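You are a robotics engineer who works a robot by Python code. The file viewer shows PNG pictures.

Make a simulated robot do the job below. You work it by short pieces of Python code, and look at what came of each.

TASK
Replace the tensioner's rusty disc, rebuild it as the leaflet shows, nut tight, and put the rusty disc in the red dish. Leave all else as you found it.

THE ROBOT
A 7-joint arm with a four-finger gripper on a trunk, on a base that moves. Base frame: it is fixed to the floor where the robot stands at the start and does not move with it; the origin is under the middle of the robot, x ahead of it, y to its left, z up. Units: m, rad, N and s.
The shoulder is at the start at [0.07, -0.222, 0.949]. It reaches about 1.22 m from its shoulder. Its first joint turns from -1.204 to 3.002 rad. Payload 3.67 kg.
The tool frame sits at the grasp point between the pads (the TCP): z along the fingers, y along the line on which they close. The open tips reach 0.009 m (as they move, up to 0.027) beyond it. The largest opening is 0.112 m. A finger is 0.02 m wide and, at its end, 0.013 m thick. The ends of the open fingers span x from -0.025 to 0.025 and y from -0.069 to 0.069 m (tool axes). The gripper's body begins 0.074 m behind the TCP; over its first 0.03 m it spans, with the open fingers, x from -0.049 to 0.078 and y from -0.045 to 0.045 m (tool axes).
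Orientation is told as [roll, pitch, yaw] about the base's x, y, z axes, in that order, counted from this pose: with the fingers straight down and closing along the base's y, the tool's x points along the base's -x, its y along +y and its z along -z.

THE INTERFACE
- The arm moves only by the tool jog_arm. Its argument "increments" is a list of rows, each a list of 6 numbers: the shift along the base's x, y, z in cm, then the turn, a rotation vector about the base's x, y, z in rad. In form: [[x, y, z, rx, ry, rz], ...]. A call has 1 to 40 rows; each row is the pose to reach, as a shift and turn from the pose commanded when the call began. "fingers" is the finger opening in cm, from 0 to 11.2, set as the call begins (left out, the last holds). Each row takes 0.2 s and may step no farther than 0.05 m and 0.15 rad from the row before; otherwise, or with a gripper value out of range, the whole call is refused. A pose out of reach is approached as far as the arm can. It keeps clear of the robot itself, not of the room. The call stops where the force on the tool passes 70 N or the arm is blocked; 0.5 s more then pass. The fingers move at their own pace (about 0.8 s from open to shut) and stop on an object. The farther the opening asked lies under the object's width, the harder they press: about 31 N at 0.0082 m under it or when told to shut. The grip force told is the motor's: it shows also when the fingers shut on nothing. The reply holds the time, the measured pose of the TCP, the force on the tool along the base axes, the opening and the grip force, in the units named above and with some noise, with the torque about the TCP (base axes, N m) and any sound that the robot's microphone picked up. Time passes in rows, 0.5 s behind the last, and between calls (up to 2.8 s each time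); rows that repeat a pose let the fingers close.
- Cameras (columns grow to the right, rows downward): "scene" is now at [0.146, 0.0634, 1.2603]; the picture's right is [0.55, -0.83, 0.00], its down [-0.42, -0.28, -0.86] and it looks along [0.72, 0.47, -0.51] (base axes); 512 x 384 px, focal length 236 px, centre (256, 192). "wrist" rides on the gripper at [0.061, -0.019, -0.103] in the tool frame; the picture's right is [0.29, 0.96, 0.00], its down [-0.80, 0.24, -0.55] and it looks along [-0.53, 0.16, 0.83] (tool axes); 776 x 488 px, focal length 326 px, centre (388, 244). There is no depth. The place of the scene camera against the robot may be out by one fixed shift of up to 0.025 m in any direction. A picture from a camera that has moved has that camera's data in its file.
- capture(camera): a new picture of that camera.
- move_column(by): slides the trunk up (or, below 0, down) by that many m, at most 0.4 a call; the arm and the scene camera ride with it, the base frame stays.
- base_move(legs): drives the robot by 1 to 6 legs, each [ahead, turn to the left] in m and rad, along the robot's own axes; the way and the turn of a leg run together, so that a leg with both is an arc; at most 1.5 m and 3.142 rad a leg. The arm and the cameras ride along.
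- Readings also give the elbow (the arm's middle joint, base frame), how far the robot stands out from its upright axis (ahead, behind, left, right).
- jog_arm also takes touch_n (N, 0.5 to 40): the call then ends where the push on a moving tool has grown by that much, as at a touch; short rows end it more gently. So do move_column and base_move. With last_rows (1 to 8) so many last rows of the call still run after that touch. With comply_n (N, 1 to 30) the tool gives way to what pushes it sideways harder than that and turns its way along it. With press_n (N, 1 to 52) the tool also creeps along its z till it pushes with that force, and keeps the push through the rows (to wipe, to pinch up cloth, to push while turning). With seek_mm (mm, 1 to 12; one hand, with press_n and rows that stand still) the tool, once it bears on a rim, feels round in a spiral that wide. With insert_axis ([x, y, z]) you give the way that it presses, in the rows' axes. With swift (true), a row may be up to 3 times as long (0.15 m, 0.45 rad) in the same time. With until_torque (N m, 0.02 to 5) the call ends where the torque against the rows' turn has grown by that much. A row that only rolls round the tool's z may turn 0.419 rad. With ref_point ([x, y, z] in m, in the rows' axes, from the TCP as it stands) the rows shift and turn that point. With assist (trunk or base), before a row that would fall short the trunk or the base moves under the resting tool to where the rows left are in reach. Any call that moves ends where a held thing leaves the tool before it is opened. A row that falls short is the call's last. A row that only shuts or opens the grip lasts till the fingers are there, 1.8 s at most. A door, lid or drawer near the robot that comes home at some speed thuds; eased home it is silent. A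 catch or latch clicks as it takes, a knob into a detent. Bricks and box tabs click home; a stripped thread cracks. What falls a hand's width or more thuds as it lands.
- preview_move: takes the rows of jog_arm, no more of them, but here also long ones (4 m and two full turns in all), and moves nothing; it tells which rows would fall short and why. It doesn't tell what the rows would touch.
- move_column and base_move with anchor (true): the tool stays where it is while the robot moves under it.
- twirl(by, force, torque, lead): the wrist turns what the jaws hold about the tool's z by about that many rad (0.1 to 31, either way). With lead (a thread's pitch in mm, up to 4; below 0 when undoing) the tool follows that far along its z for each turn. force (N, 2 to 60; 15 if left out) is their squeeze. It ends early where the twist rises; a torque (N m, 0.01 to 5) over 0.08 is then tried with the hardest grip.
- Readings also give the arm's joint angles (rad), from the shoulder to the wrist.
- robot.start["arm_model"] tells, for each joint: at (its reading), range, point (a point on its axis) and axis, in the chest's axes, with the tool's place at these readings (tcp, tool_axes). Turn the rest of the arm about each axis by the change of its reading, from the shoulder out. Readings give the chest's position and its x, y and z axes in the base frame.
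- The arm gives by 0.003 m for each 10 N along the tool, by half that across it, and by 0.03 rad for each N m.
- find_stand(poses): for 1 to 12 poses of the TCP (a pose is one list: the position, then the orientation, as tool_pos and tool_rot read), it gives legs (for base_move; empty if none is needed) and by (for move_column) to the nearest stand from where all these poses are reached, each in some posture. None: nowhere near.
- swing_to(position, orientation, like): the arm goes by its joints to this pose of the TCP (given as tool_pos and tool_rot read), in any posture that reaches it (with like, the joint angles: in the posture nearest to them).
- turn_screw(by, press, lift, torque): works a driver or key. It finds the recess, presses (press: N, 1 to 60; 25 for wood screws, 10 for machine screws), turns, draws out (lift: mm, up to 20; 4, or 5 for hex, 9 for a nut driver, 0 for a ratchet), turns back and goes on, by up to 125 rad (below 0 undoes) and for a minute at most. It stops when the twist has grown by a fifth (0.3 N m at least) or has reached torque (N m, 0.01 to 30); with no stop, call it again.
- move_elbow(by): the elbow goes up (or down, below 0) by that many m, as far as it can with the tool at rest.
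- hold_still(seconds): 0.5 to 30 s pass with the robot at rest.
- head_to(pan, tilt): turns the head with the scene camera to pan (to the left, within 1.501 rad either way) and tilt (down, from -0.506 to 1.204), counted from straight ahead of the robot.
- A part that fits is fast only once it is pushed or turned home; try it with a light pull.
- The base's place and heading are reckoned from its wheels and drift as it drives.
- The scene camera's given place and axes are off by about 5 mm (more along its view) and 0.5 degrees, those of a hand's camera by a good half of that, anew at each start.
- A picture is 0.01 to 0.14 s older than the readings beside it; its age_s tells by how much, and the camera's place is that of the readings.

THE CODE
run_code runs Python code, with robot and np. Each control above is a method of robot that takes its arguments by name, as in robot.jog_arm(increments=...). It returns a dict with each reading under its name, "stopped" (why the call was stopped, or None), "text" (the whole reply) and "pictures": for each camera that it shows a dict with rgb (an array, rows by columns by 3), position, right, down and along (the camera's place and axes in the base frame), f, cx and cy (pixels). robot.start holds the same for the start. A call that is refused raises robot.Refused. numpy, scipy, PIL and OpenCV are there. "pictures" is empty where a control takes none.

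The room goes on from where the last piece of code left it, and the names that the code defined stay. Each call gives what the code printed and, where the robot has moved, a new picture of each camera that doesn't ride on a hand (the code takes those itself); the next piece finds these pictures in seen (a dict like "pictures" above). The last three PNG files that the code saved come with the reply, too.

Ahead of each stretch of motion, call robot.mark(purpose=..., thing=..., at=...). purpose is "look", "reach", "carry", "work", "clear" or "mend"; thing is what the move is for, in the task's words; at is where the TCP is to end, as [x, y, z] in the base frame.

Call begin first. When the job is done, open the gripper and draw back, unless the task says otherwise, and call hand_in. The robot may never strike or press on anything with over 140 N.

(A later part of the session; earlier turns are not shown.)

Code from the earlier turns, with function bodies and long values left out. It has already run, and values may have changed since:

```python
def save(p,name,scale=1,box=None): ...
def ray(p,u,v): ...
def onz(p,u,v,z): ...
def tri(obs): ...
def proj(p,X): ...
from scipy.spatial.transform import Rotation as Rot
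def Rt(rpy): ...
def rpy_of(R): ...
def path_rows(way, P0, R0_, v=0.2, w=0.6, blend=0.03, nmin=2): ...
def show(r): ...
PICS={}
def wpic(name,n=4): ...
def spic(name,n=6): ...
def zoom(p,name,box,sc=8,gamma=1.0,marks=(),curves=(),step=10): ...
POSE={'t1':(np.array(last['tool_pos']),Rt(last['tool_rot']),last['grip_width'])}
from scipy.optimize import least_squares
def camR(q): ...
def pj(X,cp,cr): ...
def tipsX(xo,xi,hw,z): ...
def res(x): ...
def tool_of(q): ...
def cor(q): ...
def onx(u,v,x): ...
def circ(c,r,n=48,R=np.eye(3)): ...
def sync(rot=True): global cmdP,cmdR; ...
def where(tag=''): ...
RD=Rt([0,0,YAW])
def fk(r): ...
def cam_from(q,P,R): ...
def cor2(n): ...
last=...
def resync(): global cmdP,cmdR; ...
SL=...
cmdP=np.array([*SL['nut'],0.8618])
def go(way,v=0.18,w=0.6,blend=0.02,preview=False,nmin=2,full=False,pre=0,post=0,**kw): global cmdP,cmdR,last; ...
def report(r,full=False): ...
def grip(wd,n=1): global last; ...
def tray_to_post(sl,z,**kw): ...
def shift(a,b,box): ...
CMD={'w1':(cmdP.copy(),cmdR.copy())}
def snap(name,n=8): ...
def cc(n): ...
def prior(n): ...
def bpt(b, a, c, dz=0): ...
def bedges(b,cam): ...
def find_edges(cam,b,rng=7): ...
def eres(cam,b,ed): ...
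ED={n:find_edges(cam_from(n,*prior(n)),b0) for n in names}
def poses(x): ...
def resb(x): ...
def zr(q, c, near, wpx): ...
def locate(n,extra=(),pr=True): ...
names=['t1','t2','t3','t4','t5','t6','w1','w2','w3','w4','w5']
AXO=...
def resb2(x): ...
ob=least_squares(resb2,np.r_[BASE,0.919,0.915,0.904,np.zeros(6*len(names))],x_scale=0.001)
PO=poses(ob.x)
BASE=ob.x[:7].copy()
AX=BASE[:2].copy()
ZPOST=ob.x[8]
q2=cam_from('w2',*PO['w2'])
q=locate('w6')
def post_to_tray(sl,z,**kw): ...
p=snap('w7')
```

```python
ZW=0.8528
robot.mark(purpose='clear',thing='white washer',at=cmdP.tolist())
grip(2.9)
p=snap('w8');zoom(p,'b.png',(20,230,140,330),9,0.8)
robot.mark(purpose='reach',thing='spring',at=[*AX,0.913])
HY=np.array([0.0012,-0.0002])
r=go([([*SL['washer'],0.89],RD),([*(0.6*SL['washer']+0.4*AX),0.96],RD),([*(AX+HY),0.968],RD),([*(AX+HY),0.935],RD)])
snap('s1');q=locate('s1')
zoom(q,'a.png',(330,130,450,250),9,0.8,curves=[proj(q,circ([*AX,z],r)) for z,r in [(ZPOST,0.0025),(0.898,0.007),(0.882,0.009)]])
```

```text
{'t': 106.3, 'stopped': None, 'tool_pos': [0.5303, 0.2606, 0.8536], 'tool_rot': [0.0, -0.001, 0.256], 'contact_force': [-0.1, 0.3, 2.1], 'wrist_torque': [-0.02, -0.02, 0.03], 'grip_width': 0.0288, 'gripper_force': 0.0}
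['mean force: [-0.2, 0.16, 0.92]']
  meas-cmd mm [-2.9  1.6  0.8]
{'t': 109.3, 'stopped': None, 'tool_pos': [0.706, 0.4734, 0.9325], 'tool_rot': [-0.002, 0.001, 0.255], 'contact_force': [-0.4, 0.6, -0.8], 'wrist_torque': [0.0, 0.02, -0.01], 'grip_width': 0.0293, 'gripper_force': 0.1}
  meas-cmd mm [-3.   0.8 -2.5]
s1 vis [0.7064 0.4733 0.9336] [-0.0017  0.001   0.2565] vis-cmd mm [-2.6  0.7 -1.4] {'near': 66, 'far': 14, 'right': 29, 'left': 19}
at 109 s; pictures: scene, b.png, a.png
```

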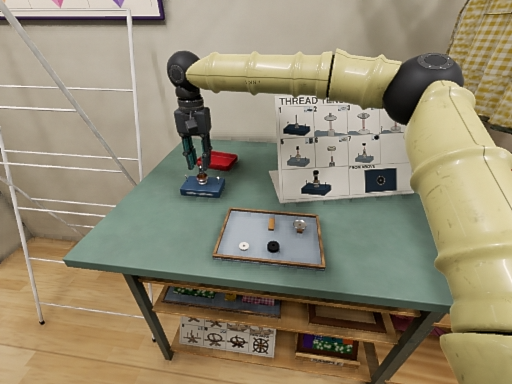

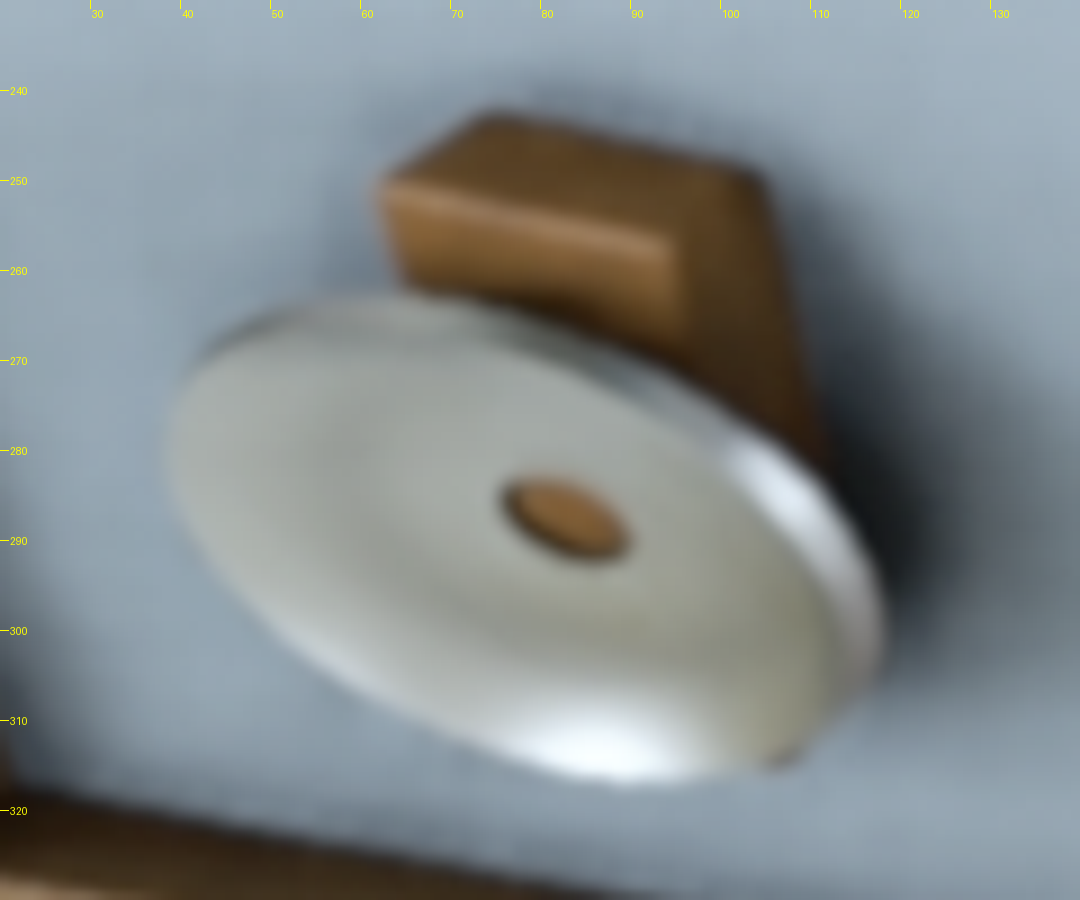

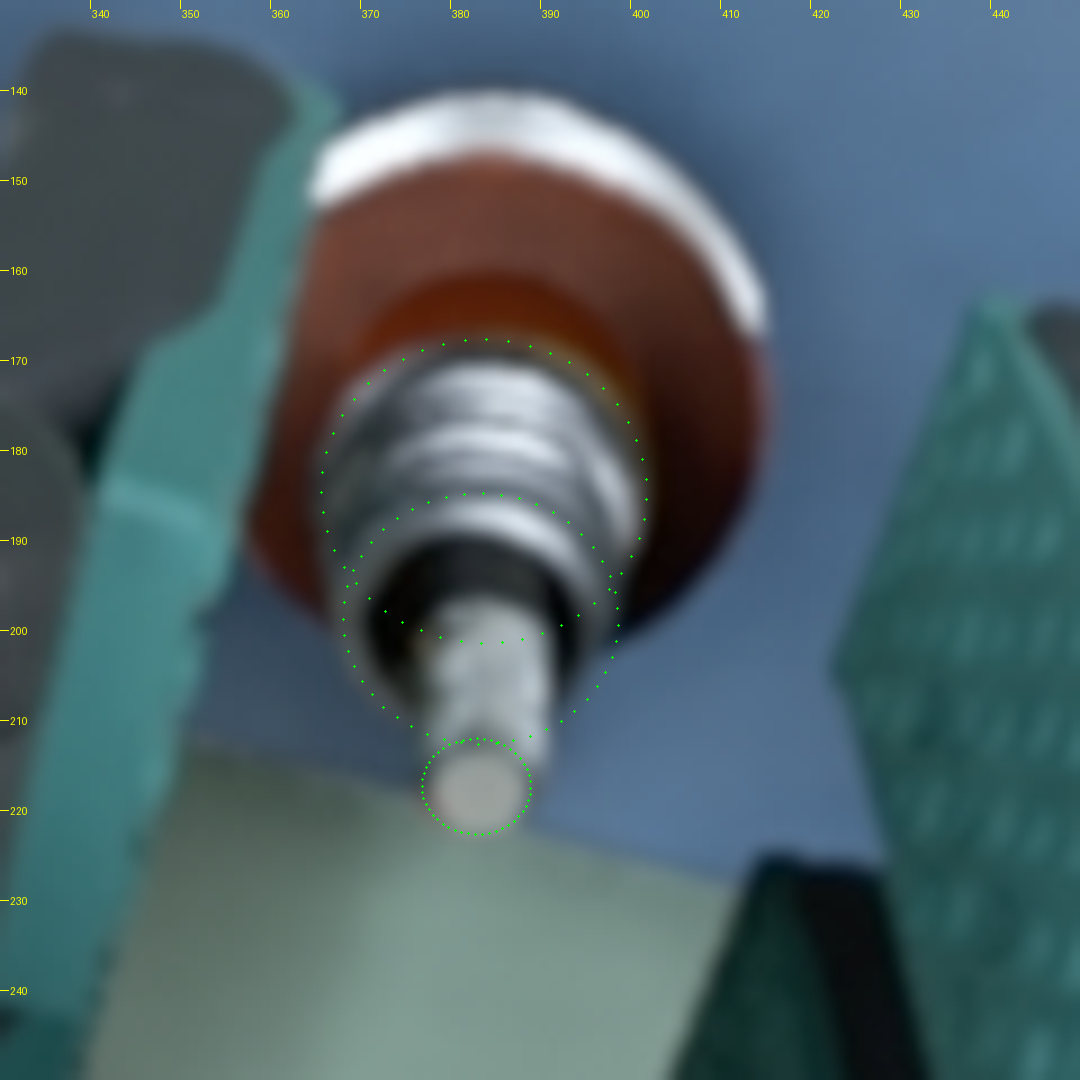

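```python
HY=np.array([0.0014,-0.0003])
r=go([([*(AX+HY),0.9112],RD)],v=0.04,fingers=2.5)
snap('s2');q=locate('s2')
if np.linalg.norm(PO['s2'][0][:2]-AX)<0.0012:
    grip(0.6,3)
    snap('s3');q=locate('s3')
zoom(q,'a.png',(320,140,460,280),8,0.7,curves=[proj(q,circ([*AX,z],r)) for z,r in [(ZPOST,0.0025),(0.898,0.007),(0.882,0.009)]])
```

```text
{'t': 110.5, 'stopped': None, 'tool_pos': [0.709, 0.4731, 0.91], 'tool_rot': [0.0, 0.002, 0.264], 'contact_force': [0.2, -0.2, 0.3], 'wrist_torque': [0.0, 0.02, -0.02], 'grip_width': 0.0254, 'gripper_force': 0.1}
  meas-cmd mm [-0.2  0.6 -1.2]
s2 vis [0.7083 0.4729 0.9115] [-0.0004  0.0023  0.2651] vis-cmd mm [-0.9  0.4  0.3] {'near': 75, 'far': 9, 'right': 40, 'left': 25}
{'t': 111.5, 'stopped': None, 'tool_pos': [0.709, 0.4735, 0.91], 'tool_rot': [0.0, 0.002, 0.264], 'contact_force': [-1.0, -1.2, 0.8], 'wrist_torque': [-0.01, 0.02, 0.0], 'grip_width': 0.0132, 'gripper_force': 22.9}
['mean force: [-0.04, -0.32, 0.7]']
  meas-cmd mm [-0.2  1.  -1.2]
s3 vis [0.7084 0.4733 0.9113] [0.0001 0.0031 0.2649] vis-cmd mm [-0.8  0.8  0.1] {'near': 75, 'far': 12, 'right': 41, 'left': 29}
at 112 s; pictures: scene, a.png
```

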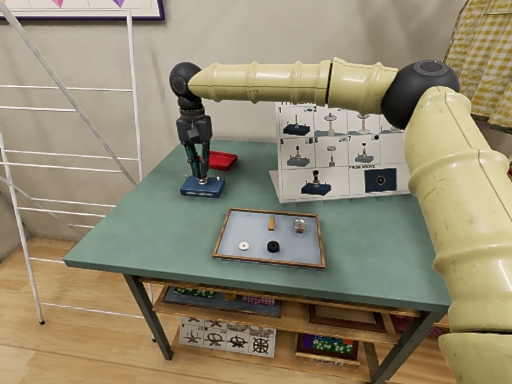

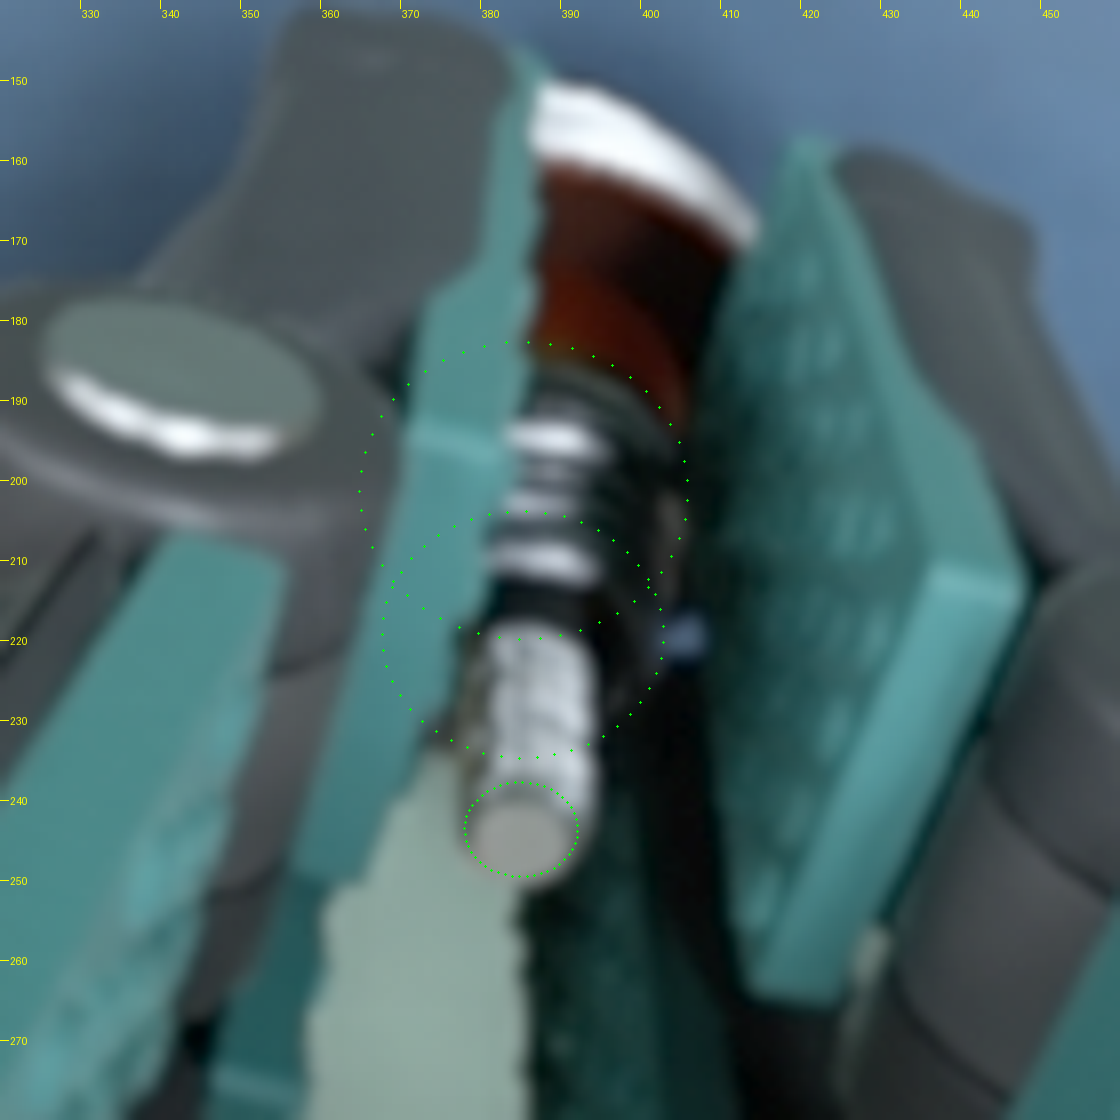

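```python
robot.mark(purpose='carry',thing='spring',at=[*SL['spring'],0.855])
UP=AX+[0.0003,-0.0003]
r=go([([*UP,0.918],RD),([*UP,0.956],RD)],v=0.035)
snap('s4');q=locate('s4')
zoom(q,'a.png',(320,120,460,260),8,0.7,curves=[proj(q,circ([*AX,z],r)) for z,r in [(ZPOST,0.0025),(0.882,0.009)]])
S4=spic('sc');zoom(S4,'c.png',(175,130,235,205),12,0.7)
```

```text
{'t': 113.6, 'stopped': None, 'tool_pos': [0.7083, 0.4724, 0.9552], 'tool_rot': [-0.001, 0.001, 0.257], 'contact_force': [0.5, 0.2, 0.7], 'wrist_torque': [0.0, 0.01, 0.0], 'grip_width': 0.0132, 'gripper_force': 18.7}
  meas-cmd mm [ 0.2 -0.1 -0.8]
s4 vis [0.7079 0.473  0.9561] [-0.0002  0.002   0.2562] vis-cmd mm [-0.2  0.5  0.1] {'near': 60, 'far': 8, 'right': 33, 'left': 22}
at 114 s; pictures: scene, a.png, c.png
```

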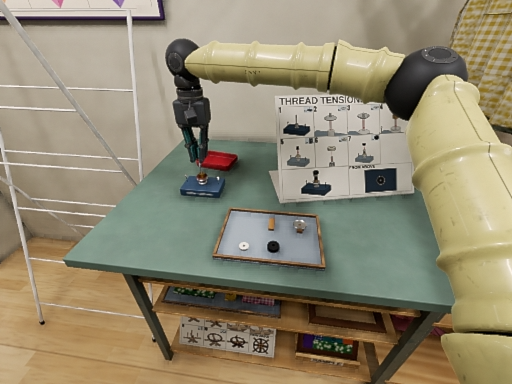

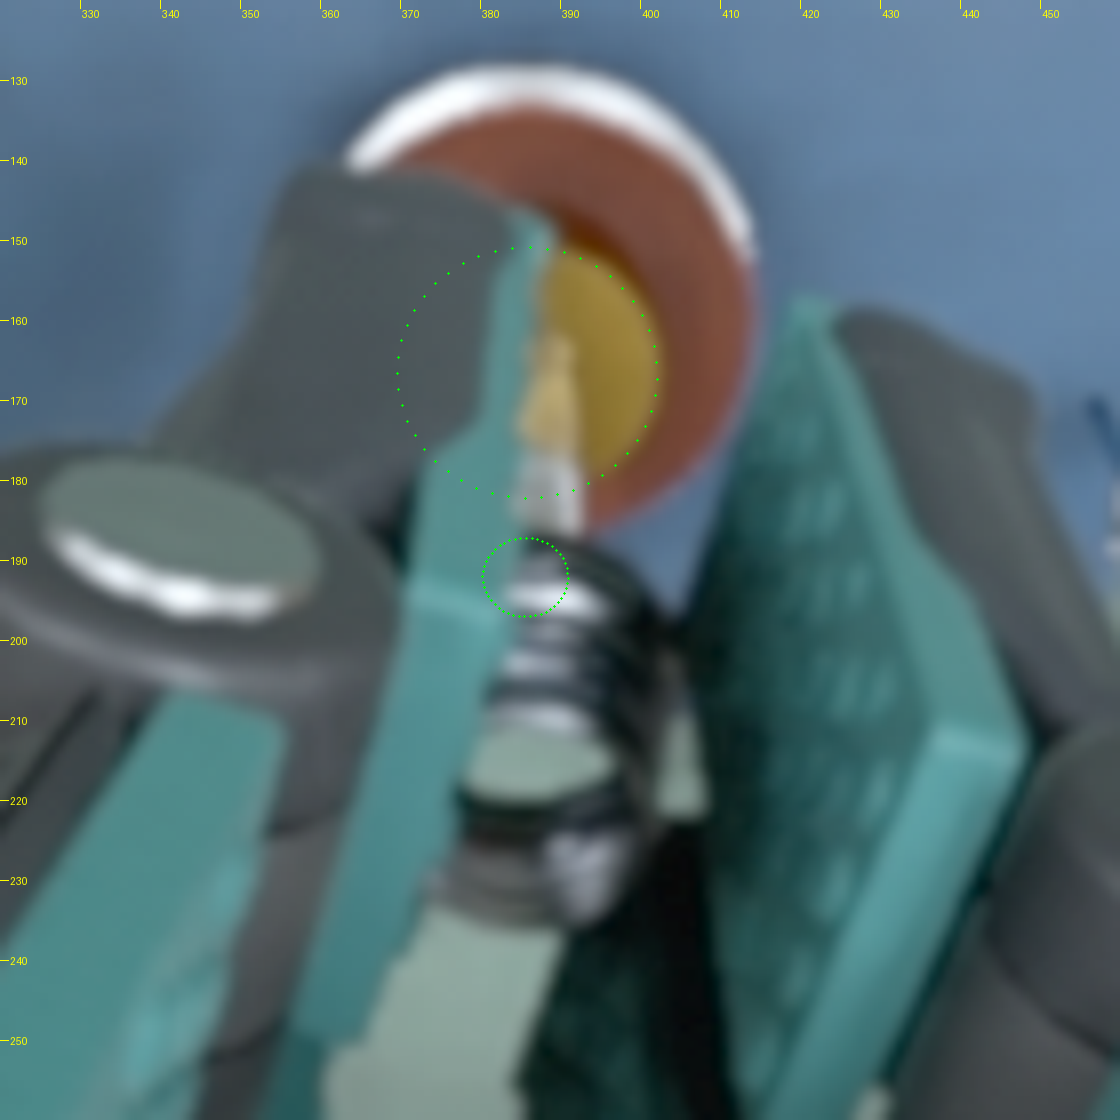

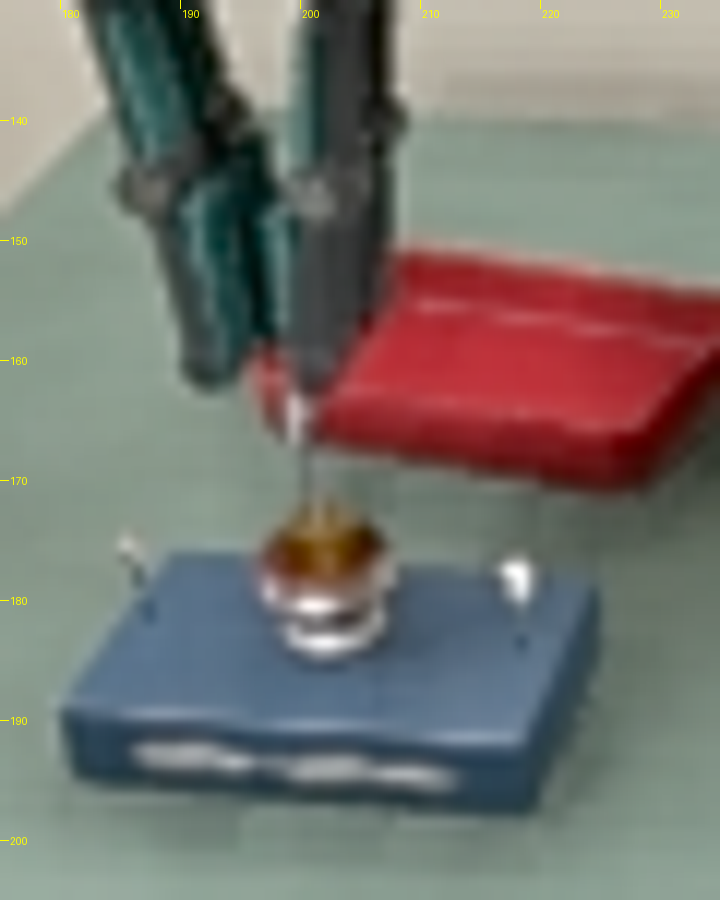

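```python
r=post_to_tray(SL['spring'],0.861)
r=go([([*SL['spring'],0.849],RD)],v=0.012,touch_n=2.5)
p=snap('s5');save(p,'w.png',2);print(cmdP)
```

```text
{'t': 116.1, 'stopped': None, 'tool_pos': [0.5738, 0.2703, 0.8604], 'tool_rot': [-0.001, 0.001, 0.255], 'contact_force': [-0.4, -0.1, 0.4], 'wrist_torque': [0.03, 0.02, 0.0], 'grip_width': 0.0132, 'gripper_force': 18.8}
  meas-cmd mm [-1.   0.2 -0.6]
{'t': 117.7, 'stopped': "stopped in row 6: the force on the tool changed by as much as was asked; the commanded pose now lies on the row's line, as far along as the tool got", 'tool_pos': [0.5747, 0.2702, 0.8556], 'tool_rot': [-0.001, 0.001, 0.257], 'contact_force': [0.0, -0.4, 0.8], 'wrist_torque': [0.04, 0.0, -0.02], 'grip_width': 0.0132, 'gripper_force': 18.7}
["stopped in row 6: the force on the tool changed by as much as was asked; the commanded pose now lies on the row's line, as far along as the tool got"]
  meas-cmd mm [-0.1  0.1  0. ]
[0.5748 0.2701 0.8556]
at 118 s; pictures: scene, w.png
```

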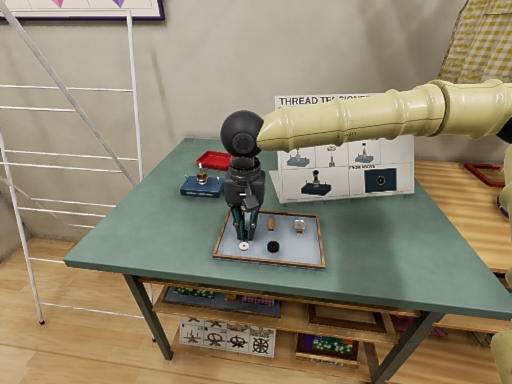

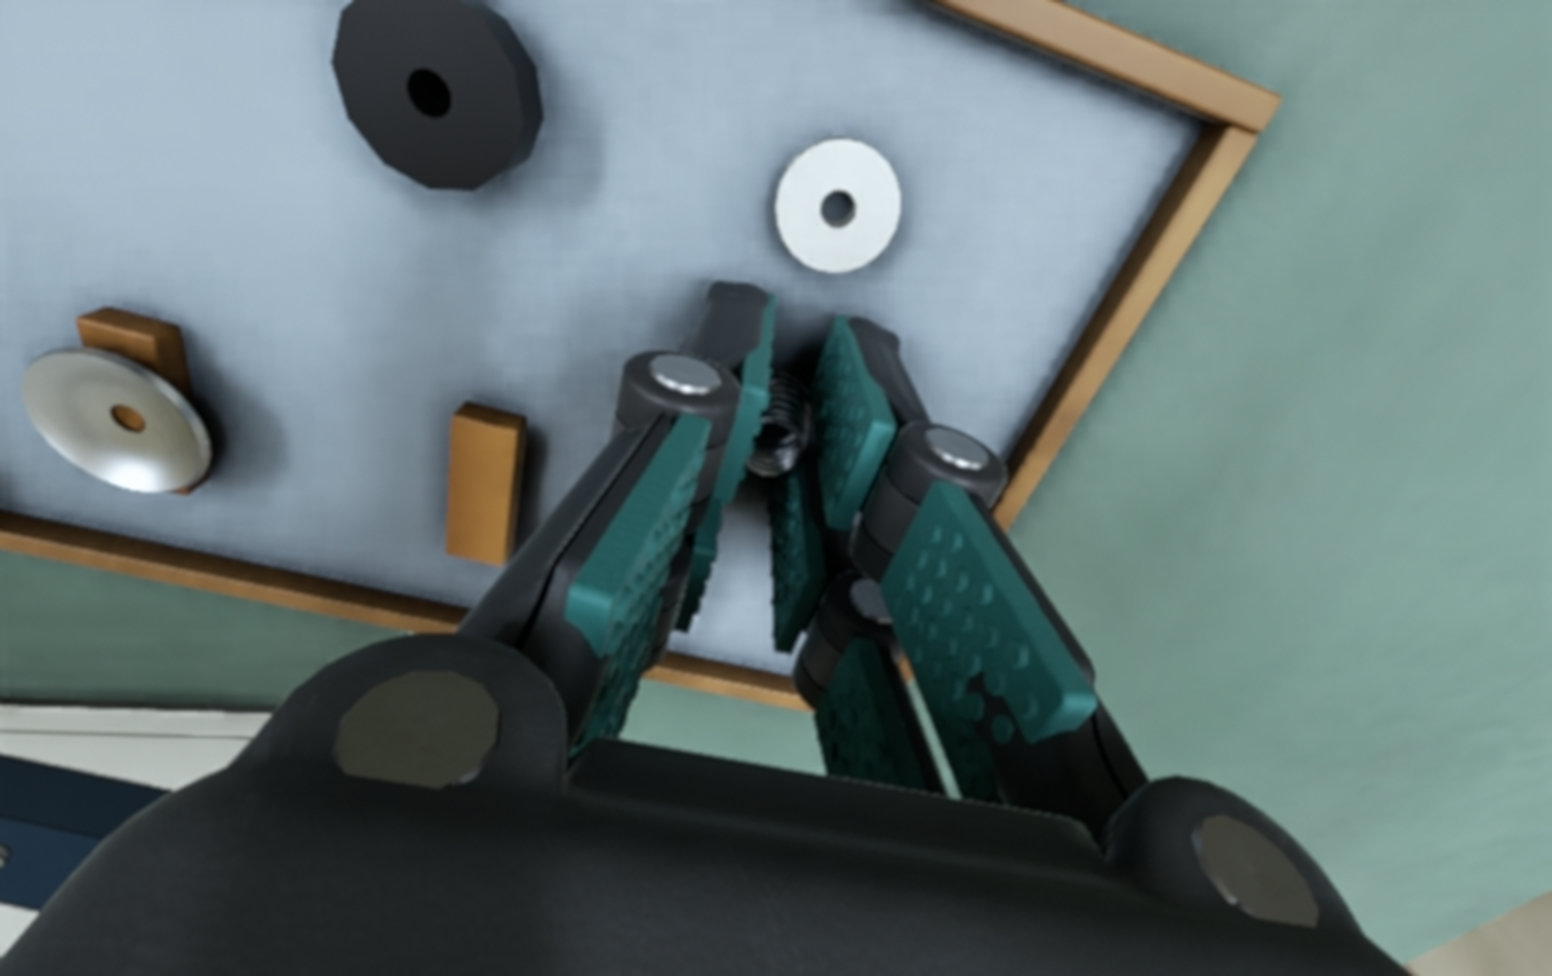

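```python
ZS=0.8552;cmdP[2]=ZS
robot.mark(purpose='clear',thing='spring',at=cmdP.tolist())
grip(2.6)
p=snap('s6');zoom(p,'b.png',(330,150,450,270),8,0.7)
robot.mark(purpose='reach',thing='brass sleeve',at=[*AX,0.9035])
r=go([([*SL['spring'],0.895],RD),([*(0.6*SL['spring']+0.4*AX),0.96],RD),([*(AX+HY),0.968],RD),([*(AX+HY),0.925],RD)])
snap('b1');q=locate('b1')
r=go([([*(AX+HY),0.9035],RD)],v=0.04)
snap('b2');q=locate('b2')
zoom(q,'a.png',(320,140,460,280),8,0.7,curves=[proj(q,circ([*AX,z],r)) for z,r in [(ZPOST,0.0025),(0.874,0.0163),(0.882,0.009)]])
```

```text
{'t': 118.2, 'stopped': None, 'tool_pos': [0.5723, 0.2701, 0.8549], 'tool_rot': [-0.001, 0.001, 0.257], 'contact_force': [0.2, -0.1, 0.2], 'wrist_torque': [0.0, -0.01, 0.0], 'grip_width': 0.0262, 'gripper_force': 0.0}
['mean force: [-0.31, -0.05, 0.56]']
  meas-cmd mm [-2.5  0.  -0.3]
{'t': 121.1, 'stopped': None, 'tool_pos': [0.7077, 0.4735, 0.9243], 'tool_rot': [-0.001, -0.001, 0.256], 'contact_force': [0.3, -0.2, 0.7], 'wrist_torque': [0.02, 0.0, -0.01], 'grip_width': 0.0262, 'gripper_force': 0.1}
  meas-cmd mm [-1.5  1.  -0.7]
b1 vis [0.7086 0.4735 0.9241] [-0.0014 -0.0015  0.2574] vis-cmd mm [-0.6  1.  -0.9] {'near': 69, 'far': 13, 'right': 34, 'left': 22}
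{'t': 122.4, 'stopped': None, 'tool_pos': [0.7086, 0.4737, 0.9036], 'tool_rot': [-0.001, -0.001, 0.256], 'contact_force': [-1.1, -0.7, -1.3], 'wrist_torque': [-0.01, 0.01, 0.01], 'grip_width': 0.0261, 'gripper_force': 0.1}
  meas-cmd mm [-0.6  1.2  0.1]
b2 vis [0.7086 0.4736 0.9055] [-0.001  -0.0026  0.2581] vis-cmd mm [-0.7  1.1  2. ] {'near': 77, 'far': 14, 'right': 43, 'left': 25}
at 122 s; pictures: scene, b.png, a.png
```

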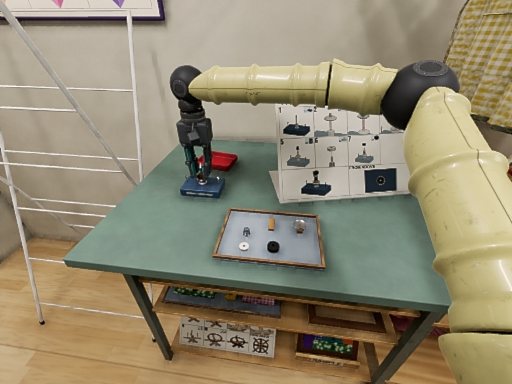

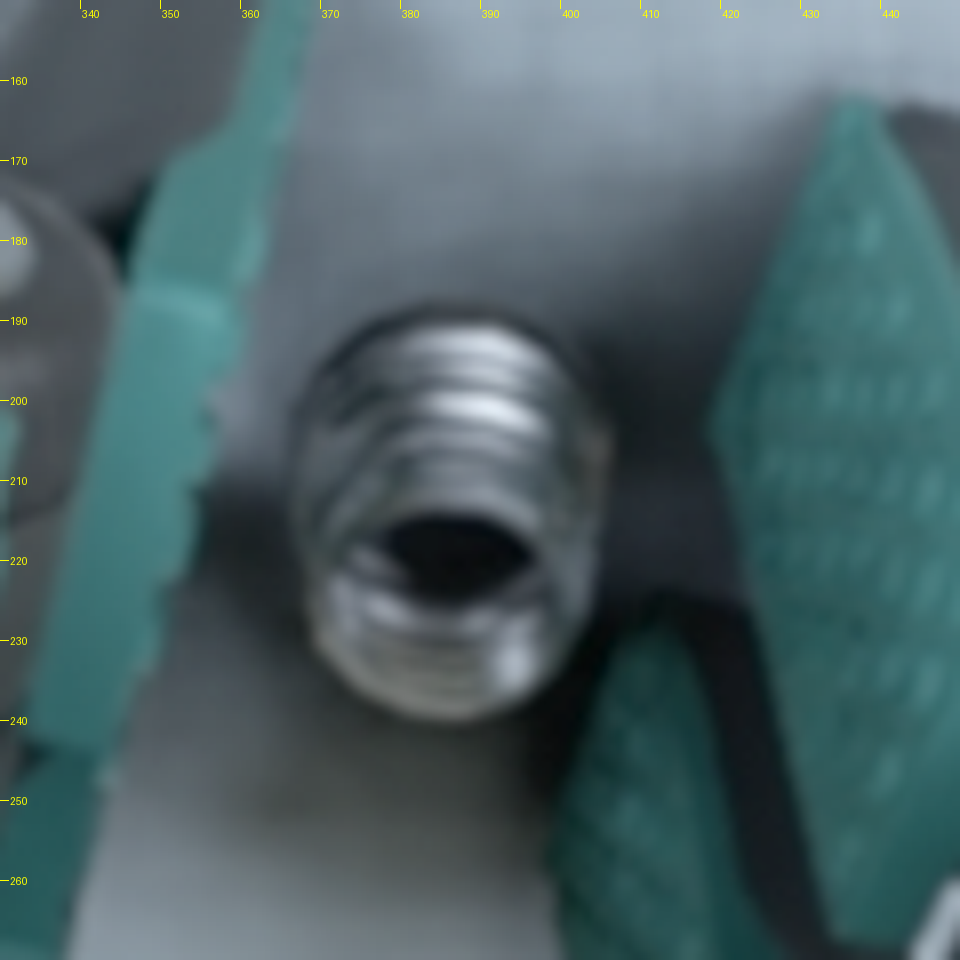

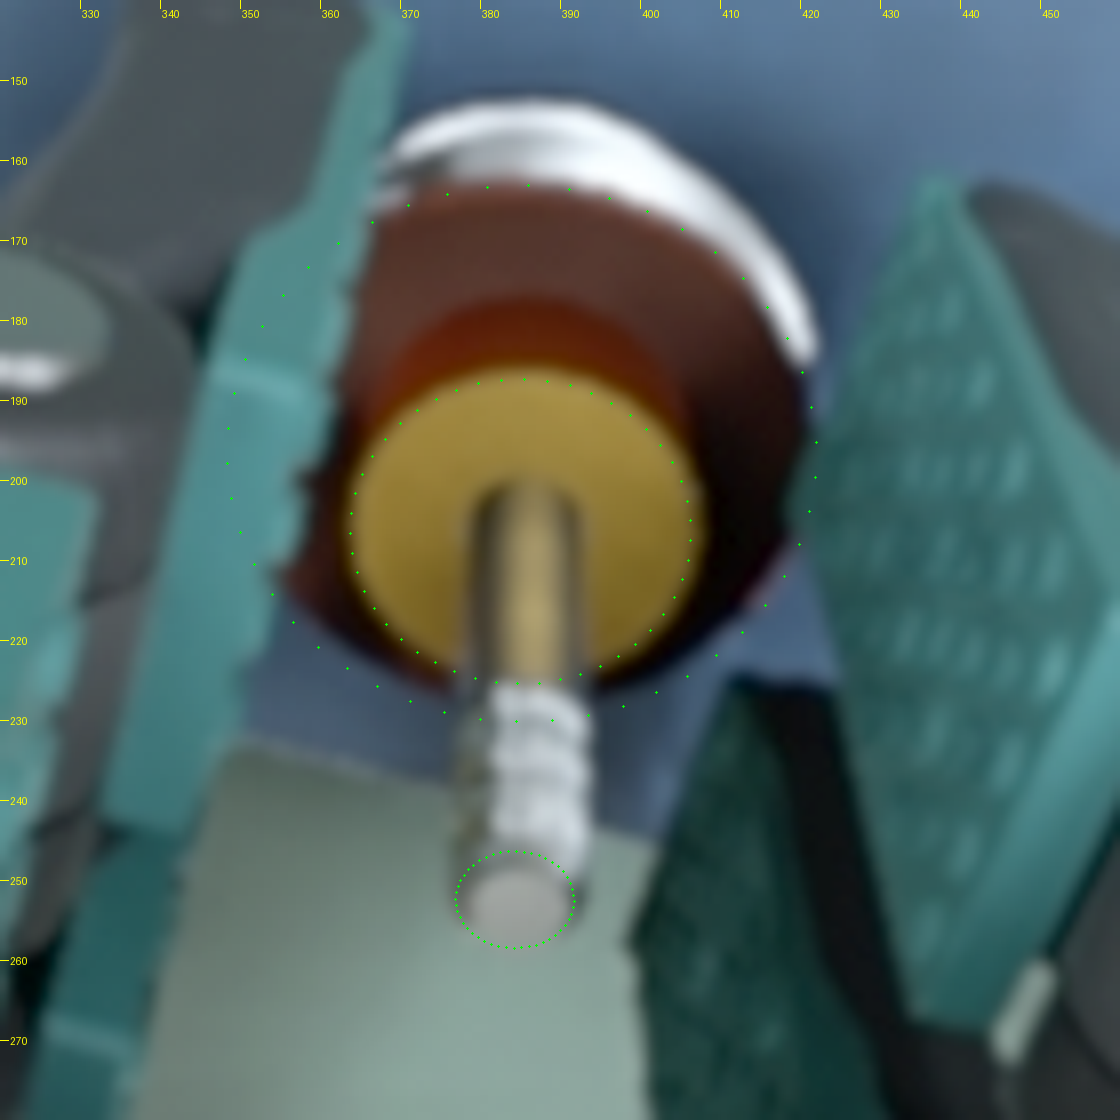

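```python
r=go([(cmdP+[-0.0008,-0.0007,-0.0012],RD)],v=0.02,nmin=1)
grip(0.75,3)
snap('b3');q=locate('b3')
zoom(q,'b.png',(320,140,460,280),7,0.7,curves=[proj(q,circ([*AX,z],r)) for z,r in [(ZPOST,0.0025),(0.882,0.009)]])
if last['gripper_force']>8:
    robot.mark(purpose='carry',thing='brass sleeve',at=[*SL['sleeve'],0.858])
    UP=AX+[0.0003,-0.0006]
    r=go([([*UP,0.912],RD),([*UP,0.958],RD)],v=0.04)
    snap('b4');q=locate('b4')
    zoom(q,'a.png',(320,120,460,260),8,0.7,curves=[proj(q,circ([*AX,z],r)) for z,r in [(ZPOST,0.0025),(0.873,0.016)]])
```

```text
{'t': 123.2, 'stopped': None, 'tool_pos': [0.7068, 0.4722, 0.9017], 'tool_rot': [-0.001, -0.001, 0.256], 'contact_force': [-0.2, 0.3, 0.3], 'wrist_torque': [-0.02, 0.0, -0.02], 'grip_width': 0.0261, 'gripper_force': 0.2}
  meas-cmd mm [-1.6  0.4 -0.6]
{'t': 124.4, 'stopped': None, 'tool_pos': [0.7072, 0.4722, 0.9014], 'tool_rot': [-0.001, -0.001, 0.256], 'contact_force': [-0.4, -0.3, 0.0], 'wrist_torque': [-0.02, 0.01, -0.03], 'grip_width': 0.0142, 'gripper_force': 20.9}
['mean force: [0.18, 0.37, -0.06]']
  meas-cmd mm [-1.2  0.4 -0.9]
b3 vis [0.7073 0.4725 0.903 ] [-0.0008 -0.0016  0.2575] vis-cmd mm [-1.1  0.7  0.7] {'near': 78, 'far': 11, 'right': 43, 'left': 27}
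{'t': 126.6, 'stopped': None, 'tool_pos': [0.7065, 0.472, 0.9588], 'tool_rot': [-0.001, -0.001, 0.256], 'contact_force': [-0.3, 0.3, 0.2], 'wrist_torque': [0.0, 0.01, 0.0], 'grip_width': 0.0142, 'gripper_force': 20.4}
  meas-cmd mm [-1.6 -0.2  0.8]
b4 vis [0.7069 0.4728 0.9585] [-0.0001 -0.0007  0.2573] vis-cmd mm [-1.2  0.6  0.5] {'near': 59, 'far': 7, 'right': 33, 'left': 21}
at 127 s; pictures: scene, b.png, a.png
```

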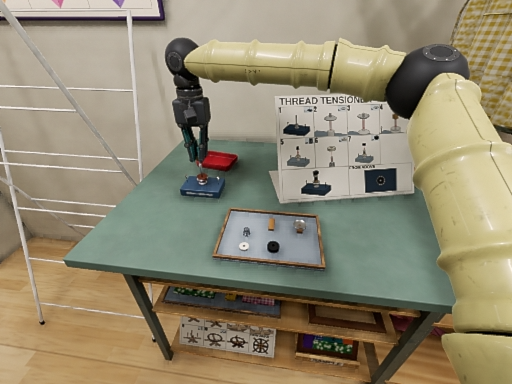

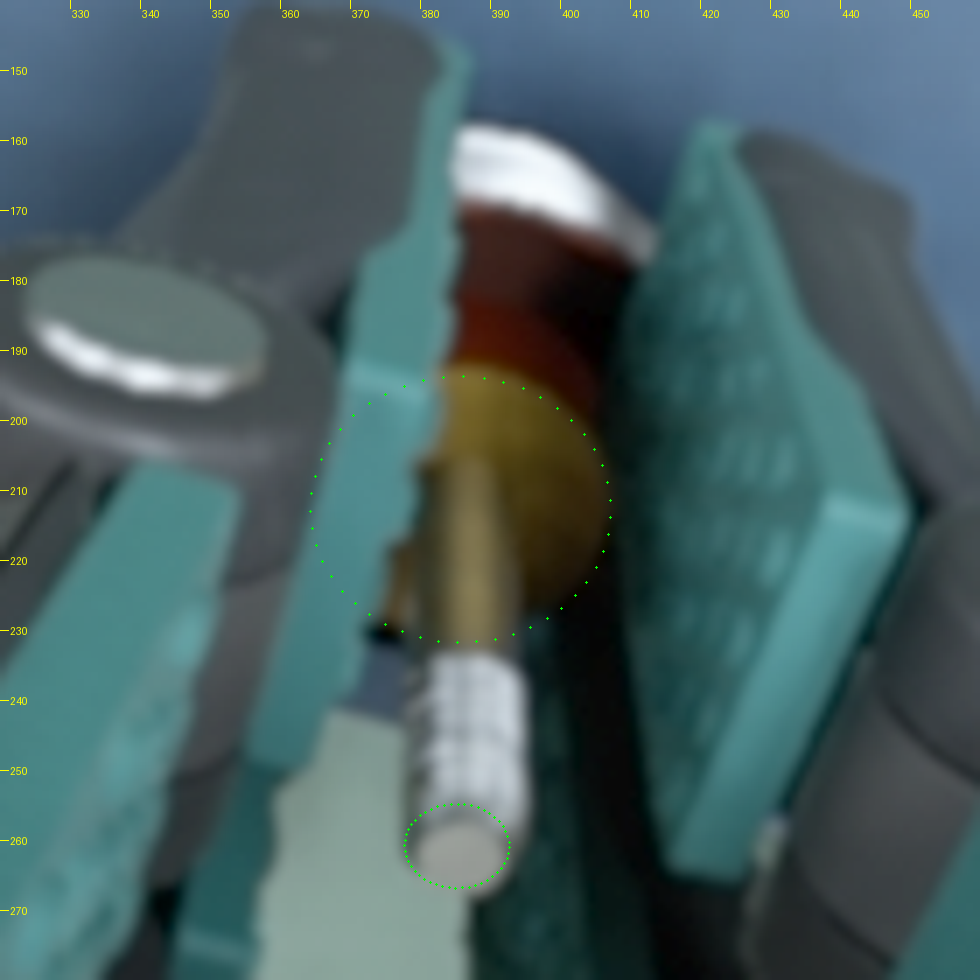

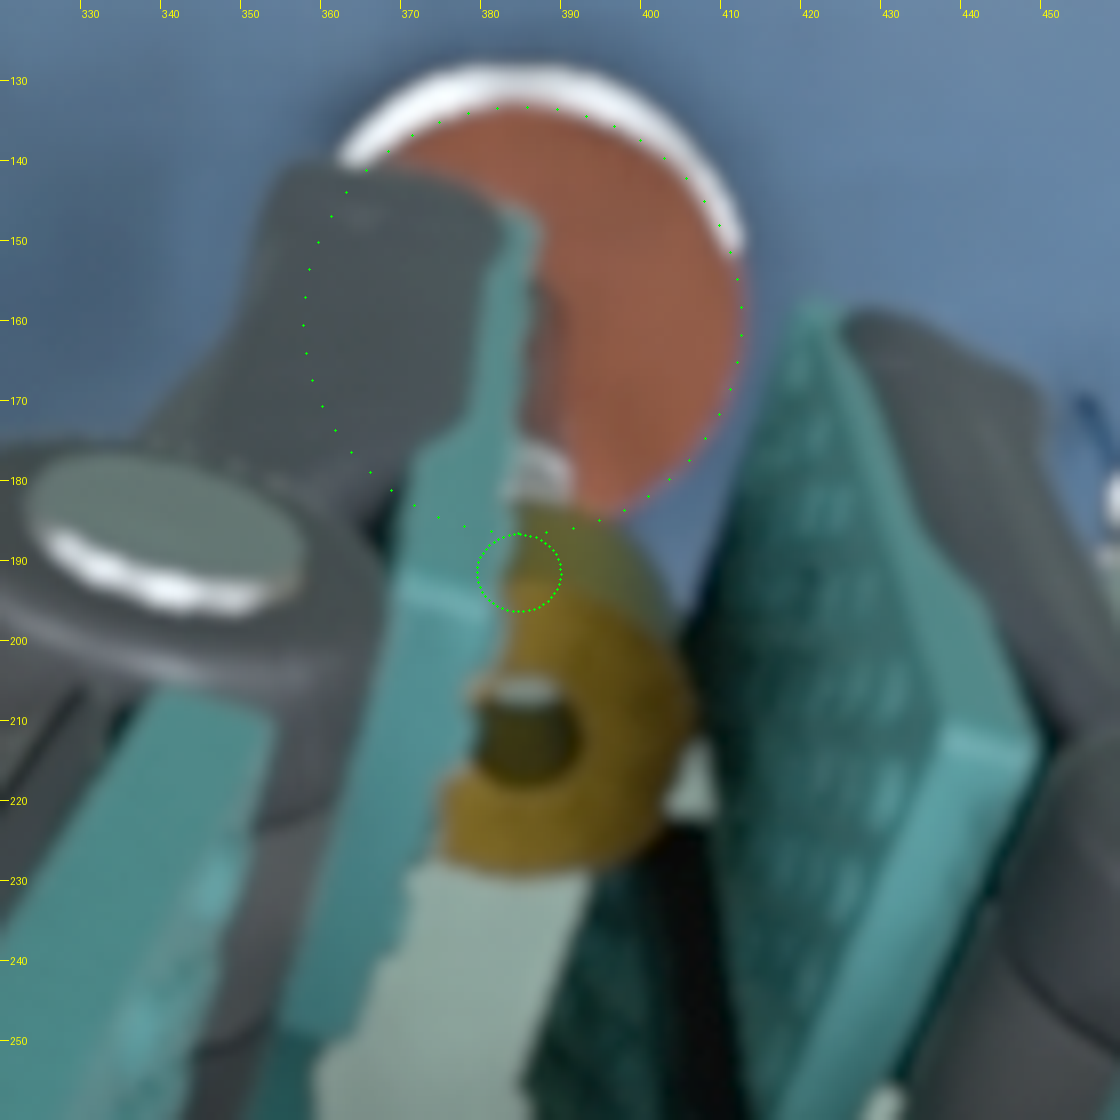

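```python
r=post_to_tray(SL['sleeve'],0.865)
r=go([([*SL['sleeve'],0.852],RD)],v=0.012,touch_n=2.5)
p=snap('b5');save(p,'w.png',2);print(cmdP)
```

```text
{'t': 129.0, 'stopped': None, 'tool_pos': [0.6162, 0.2829, 0.8662], 'tool_rot': [-0.001, -0.001, 0.256], 'contact_force': [-0.3, -0.3, 0.1], 'wrist_torque': [0.0, 0.0, 0.0], 'grip_width': 0.0142, 'gripper_force': 20.6}
  meas-cmd mm [-0.1  1.7  1.2]
{'t': 130.7, 'stopped': "stopped in row 6: the force on the tool changed by as much as was asked; the commanded pose now lies on the row's line, as far along as the tool got", 'tool_pos': [0.616, 0.2815, 0.8579], 'tool_rot': [-0.001, -0.001, 0.256], 'contact_force': [-0.8, 0.3, 0.9], 'wrist_torque': [-0.02, 0.01, 0.0], 'grip_width': 0.0142, 'gripper_force': 20.2}
["stopped in row 6: the force on the tool changed by as much as was asked; the commanded pose now lies on the row's line, as far along as the tool got"]
  meas-cmd mm [-0.3  0.3  0. ]
[0.6163 0.2812 0.8579]
at 131 s; pictures: scene, w.png
```

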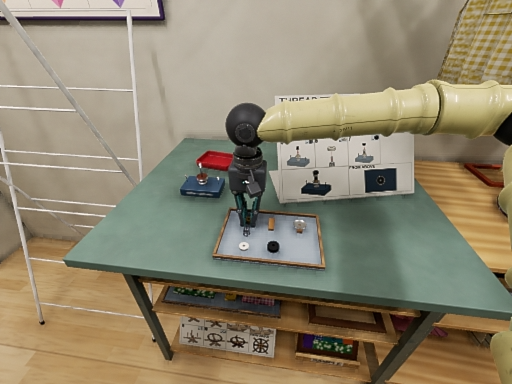

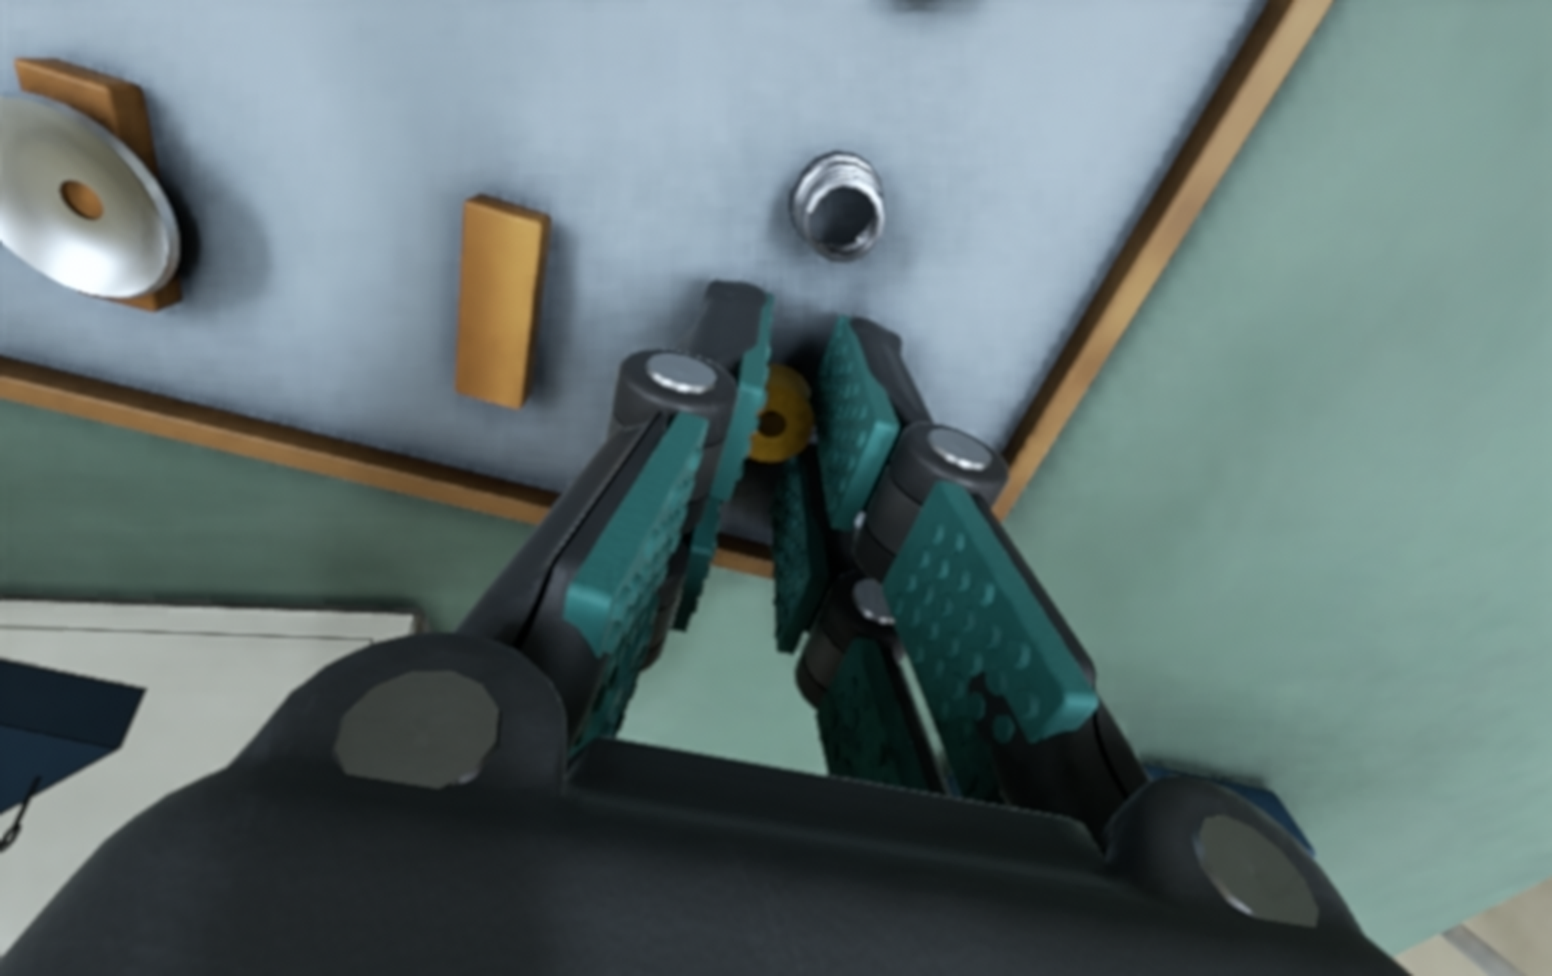

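```python
ZB=0.8577;cmdP[2]=ZB
robot.mark(purpose='clear',thing='brass sleeve',at=cmdP.tolist())
grip(4.0);snap('b6')
def pc(n):
    P,R=prior(n);return cam_from(n,(2*P+CMD[n][0]+[-0.001,0.0004,0])/3,R)
def blob(n,u,v,rad,fn):
    im=PICS[n]['rgb'].astype(float);u0,v0=max(int(u)-rad,0),int(v)-rad;sub=fn(im[v0:v0+2*rad+1,u0:u0+2*rad+1]);m=sub>(np.percentile(sub,97)+np.percentile(sub,25))/2
    yy,xx=np.nonzero(m);return u0+xx.mean()+.5,v0+yy.mean()+.5
obs=[]
for n,u,v in [('w7',84.5,288.5),('w8',83,288),('s5',64,209),('s6',63,210),('b5',41,100),('b6',41,100)]:
    uv=blob(n,u,v,14,lambda s:-s[...,2]);print(n,uv);obs.append((pc(n),*uv))
H,err=tri(obs);print('hole',H,err)
print('block top corner',tri([(pc('w8'),62,250),(pc('s5'),77/2,317/2),(pc('b5'),14/2,58/2)]),'foot',tri([(pc('w8'),105,249),(pc('s5'),181/2,326/2),(pc('b5'),141/2,86/2)]))
ims=[]
for n,box in (('w8',(25,240,135,340)),('s5',(3,160,113,260)),('b5',(0,40,110,160))):
    q=pc(n);zoom(q,'%s.png'%{'w8':'a','s5':'b','b5':'c'}[n],box,9,0.9,curves=[proj(q,circ(H,0.003)),proj(q,circ(H+[0,0,0.004],0.016,96))])
```

```text
{'t': 131.3, 'stopped': None, 'tool_pos': [0.6156, 0.2805, 0.8575], 'tool_rot': [0.001, -0.001, 0.256], 'contact_force': [0.7, -0.1, 0.0], 'wrist_torque': [0.03, -0.04, 0.01], 'grip_width': 0.0399, 'gripper_force': 0.0}
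['mean force: [-0.04, 0.2, 0.25]']
  meas-cmd mm [-0.7 -0.7 -0.2]
w7 (np.float64(84.38297872340425), np.float64(288.7659574468085))
w8 (np.float64(83.08585858585859), np.float64(287.9040404040404))
s5 (np.float64(64.0527950310559), np.float64(209.4751552795031))
s6 (np.float64(65.05696202531645), np.float64(211.93037974683546))
b5 (np.float64(40.39219330855018), np.float64(100.22118959107807))
b6 (np.float64(41.46862745098039), np.float64(103.24117647058824))
hole [0.6427 0.1555 0.8339] [0.0006, 0.0007, 0.0004, 0.0003, 0.0003, 0.0002]
block top corner (array([0.6255, 0.1435, 0.8308]), [0.0003, 0.0002, 0.0002]) foot (array([0.6223, 0.1566, 0.8241]), [0.0002, 0.0002, 0.0002])
at 131 s; pictures: scene, a.png, b.png, c.png
```

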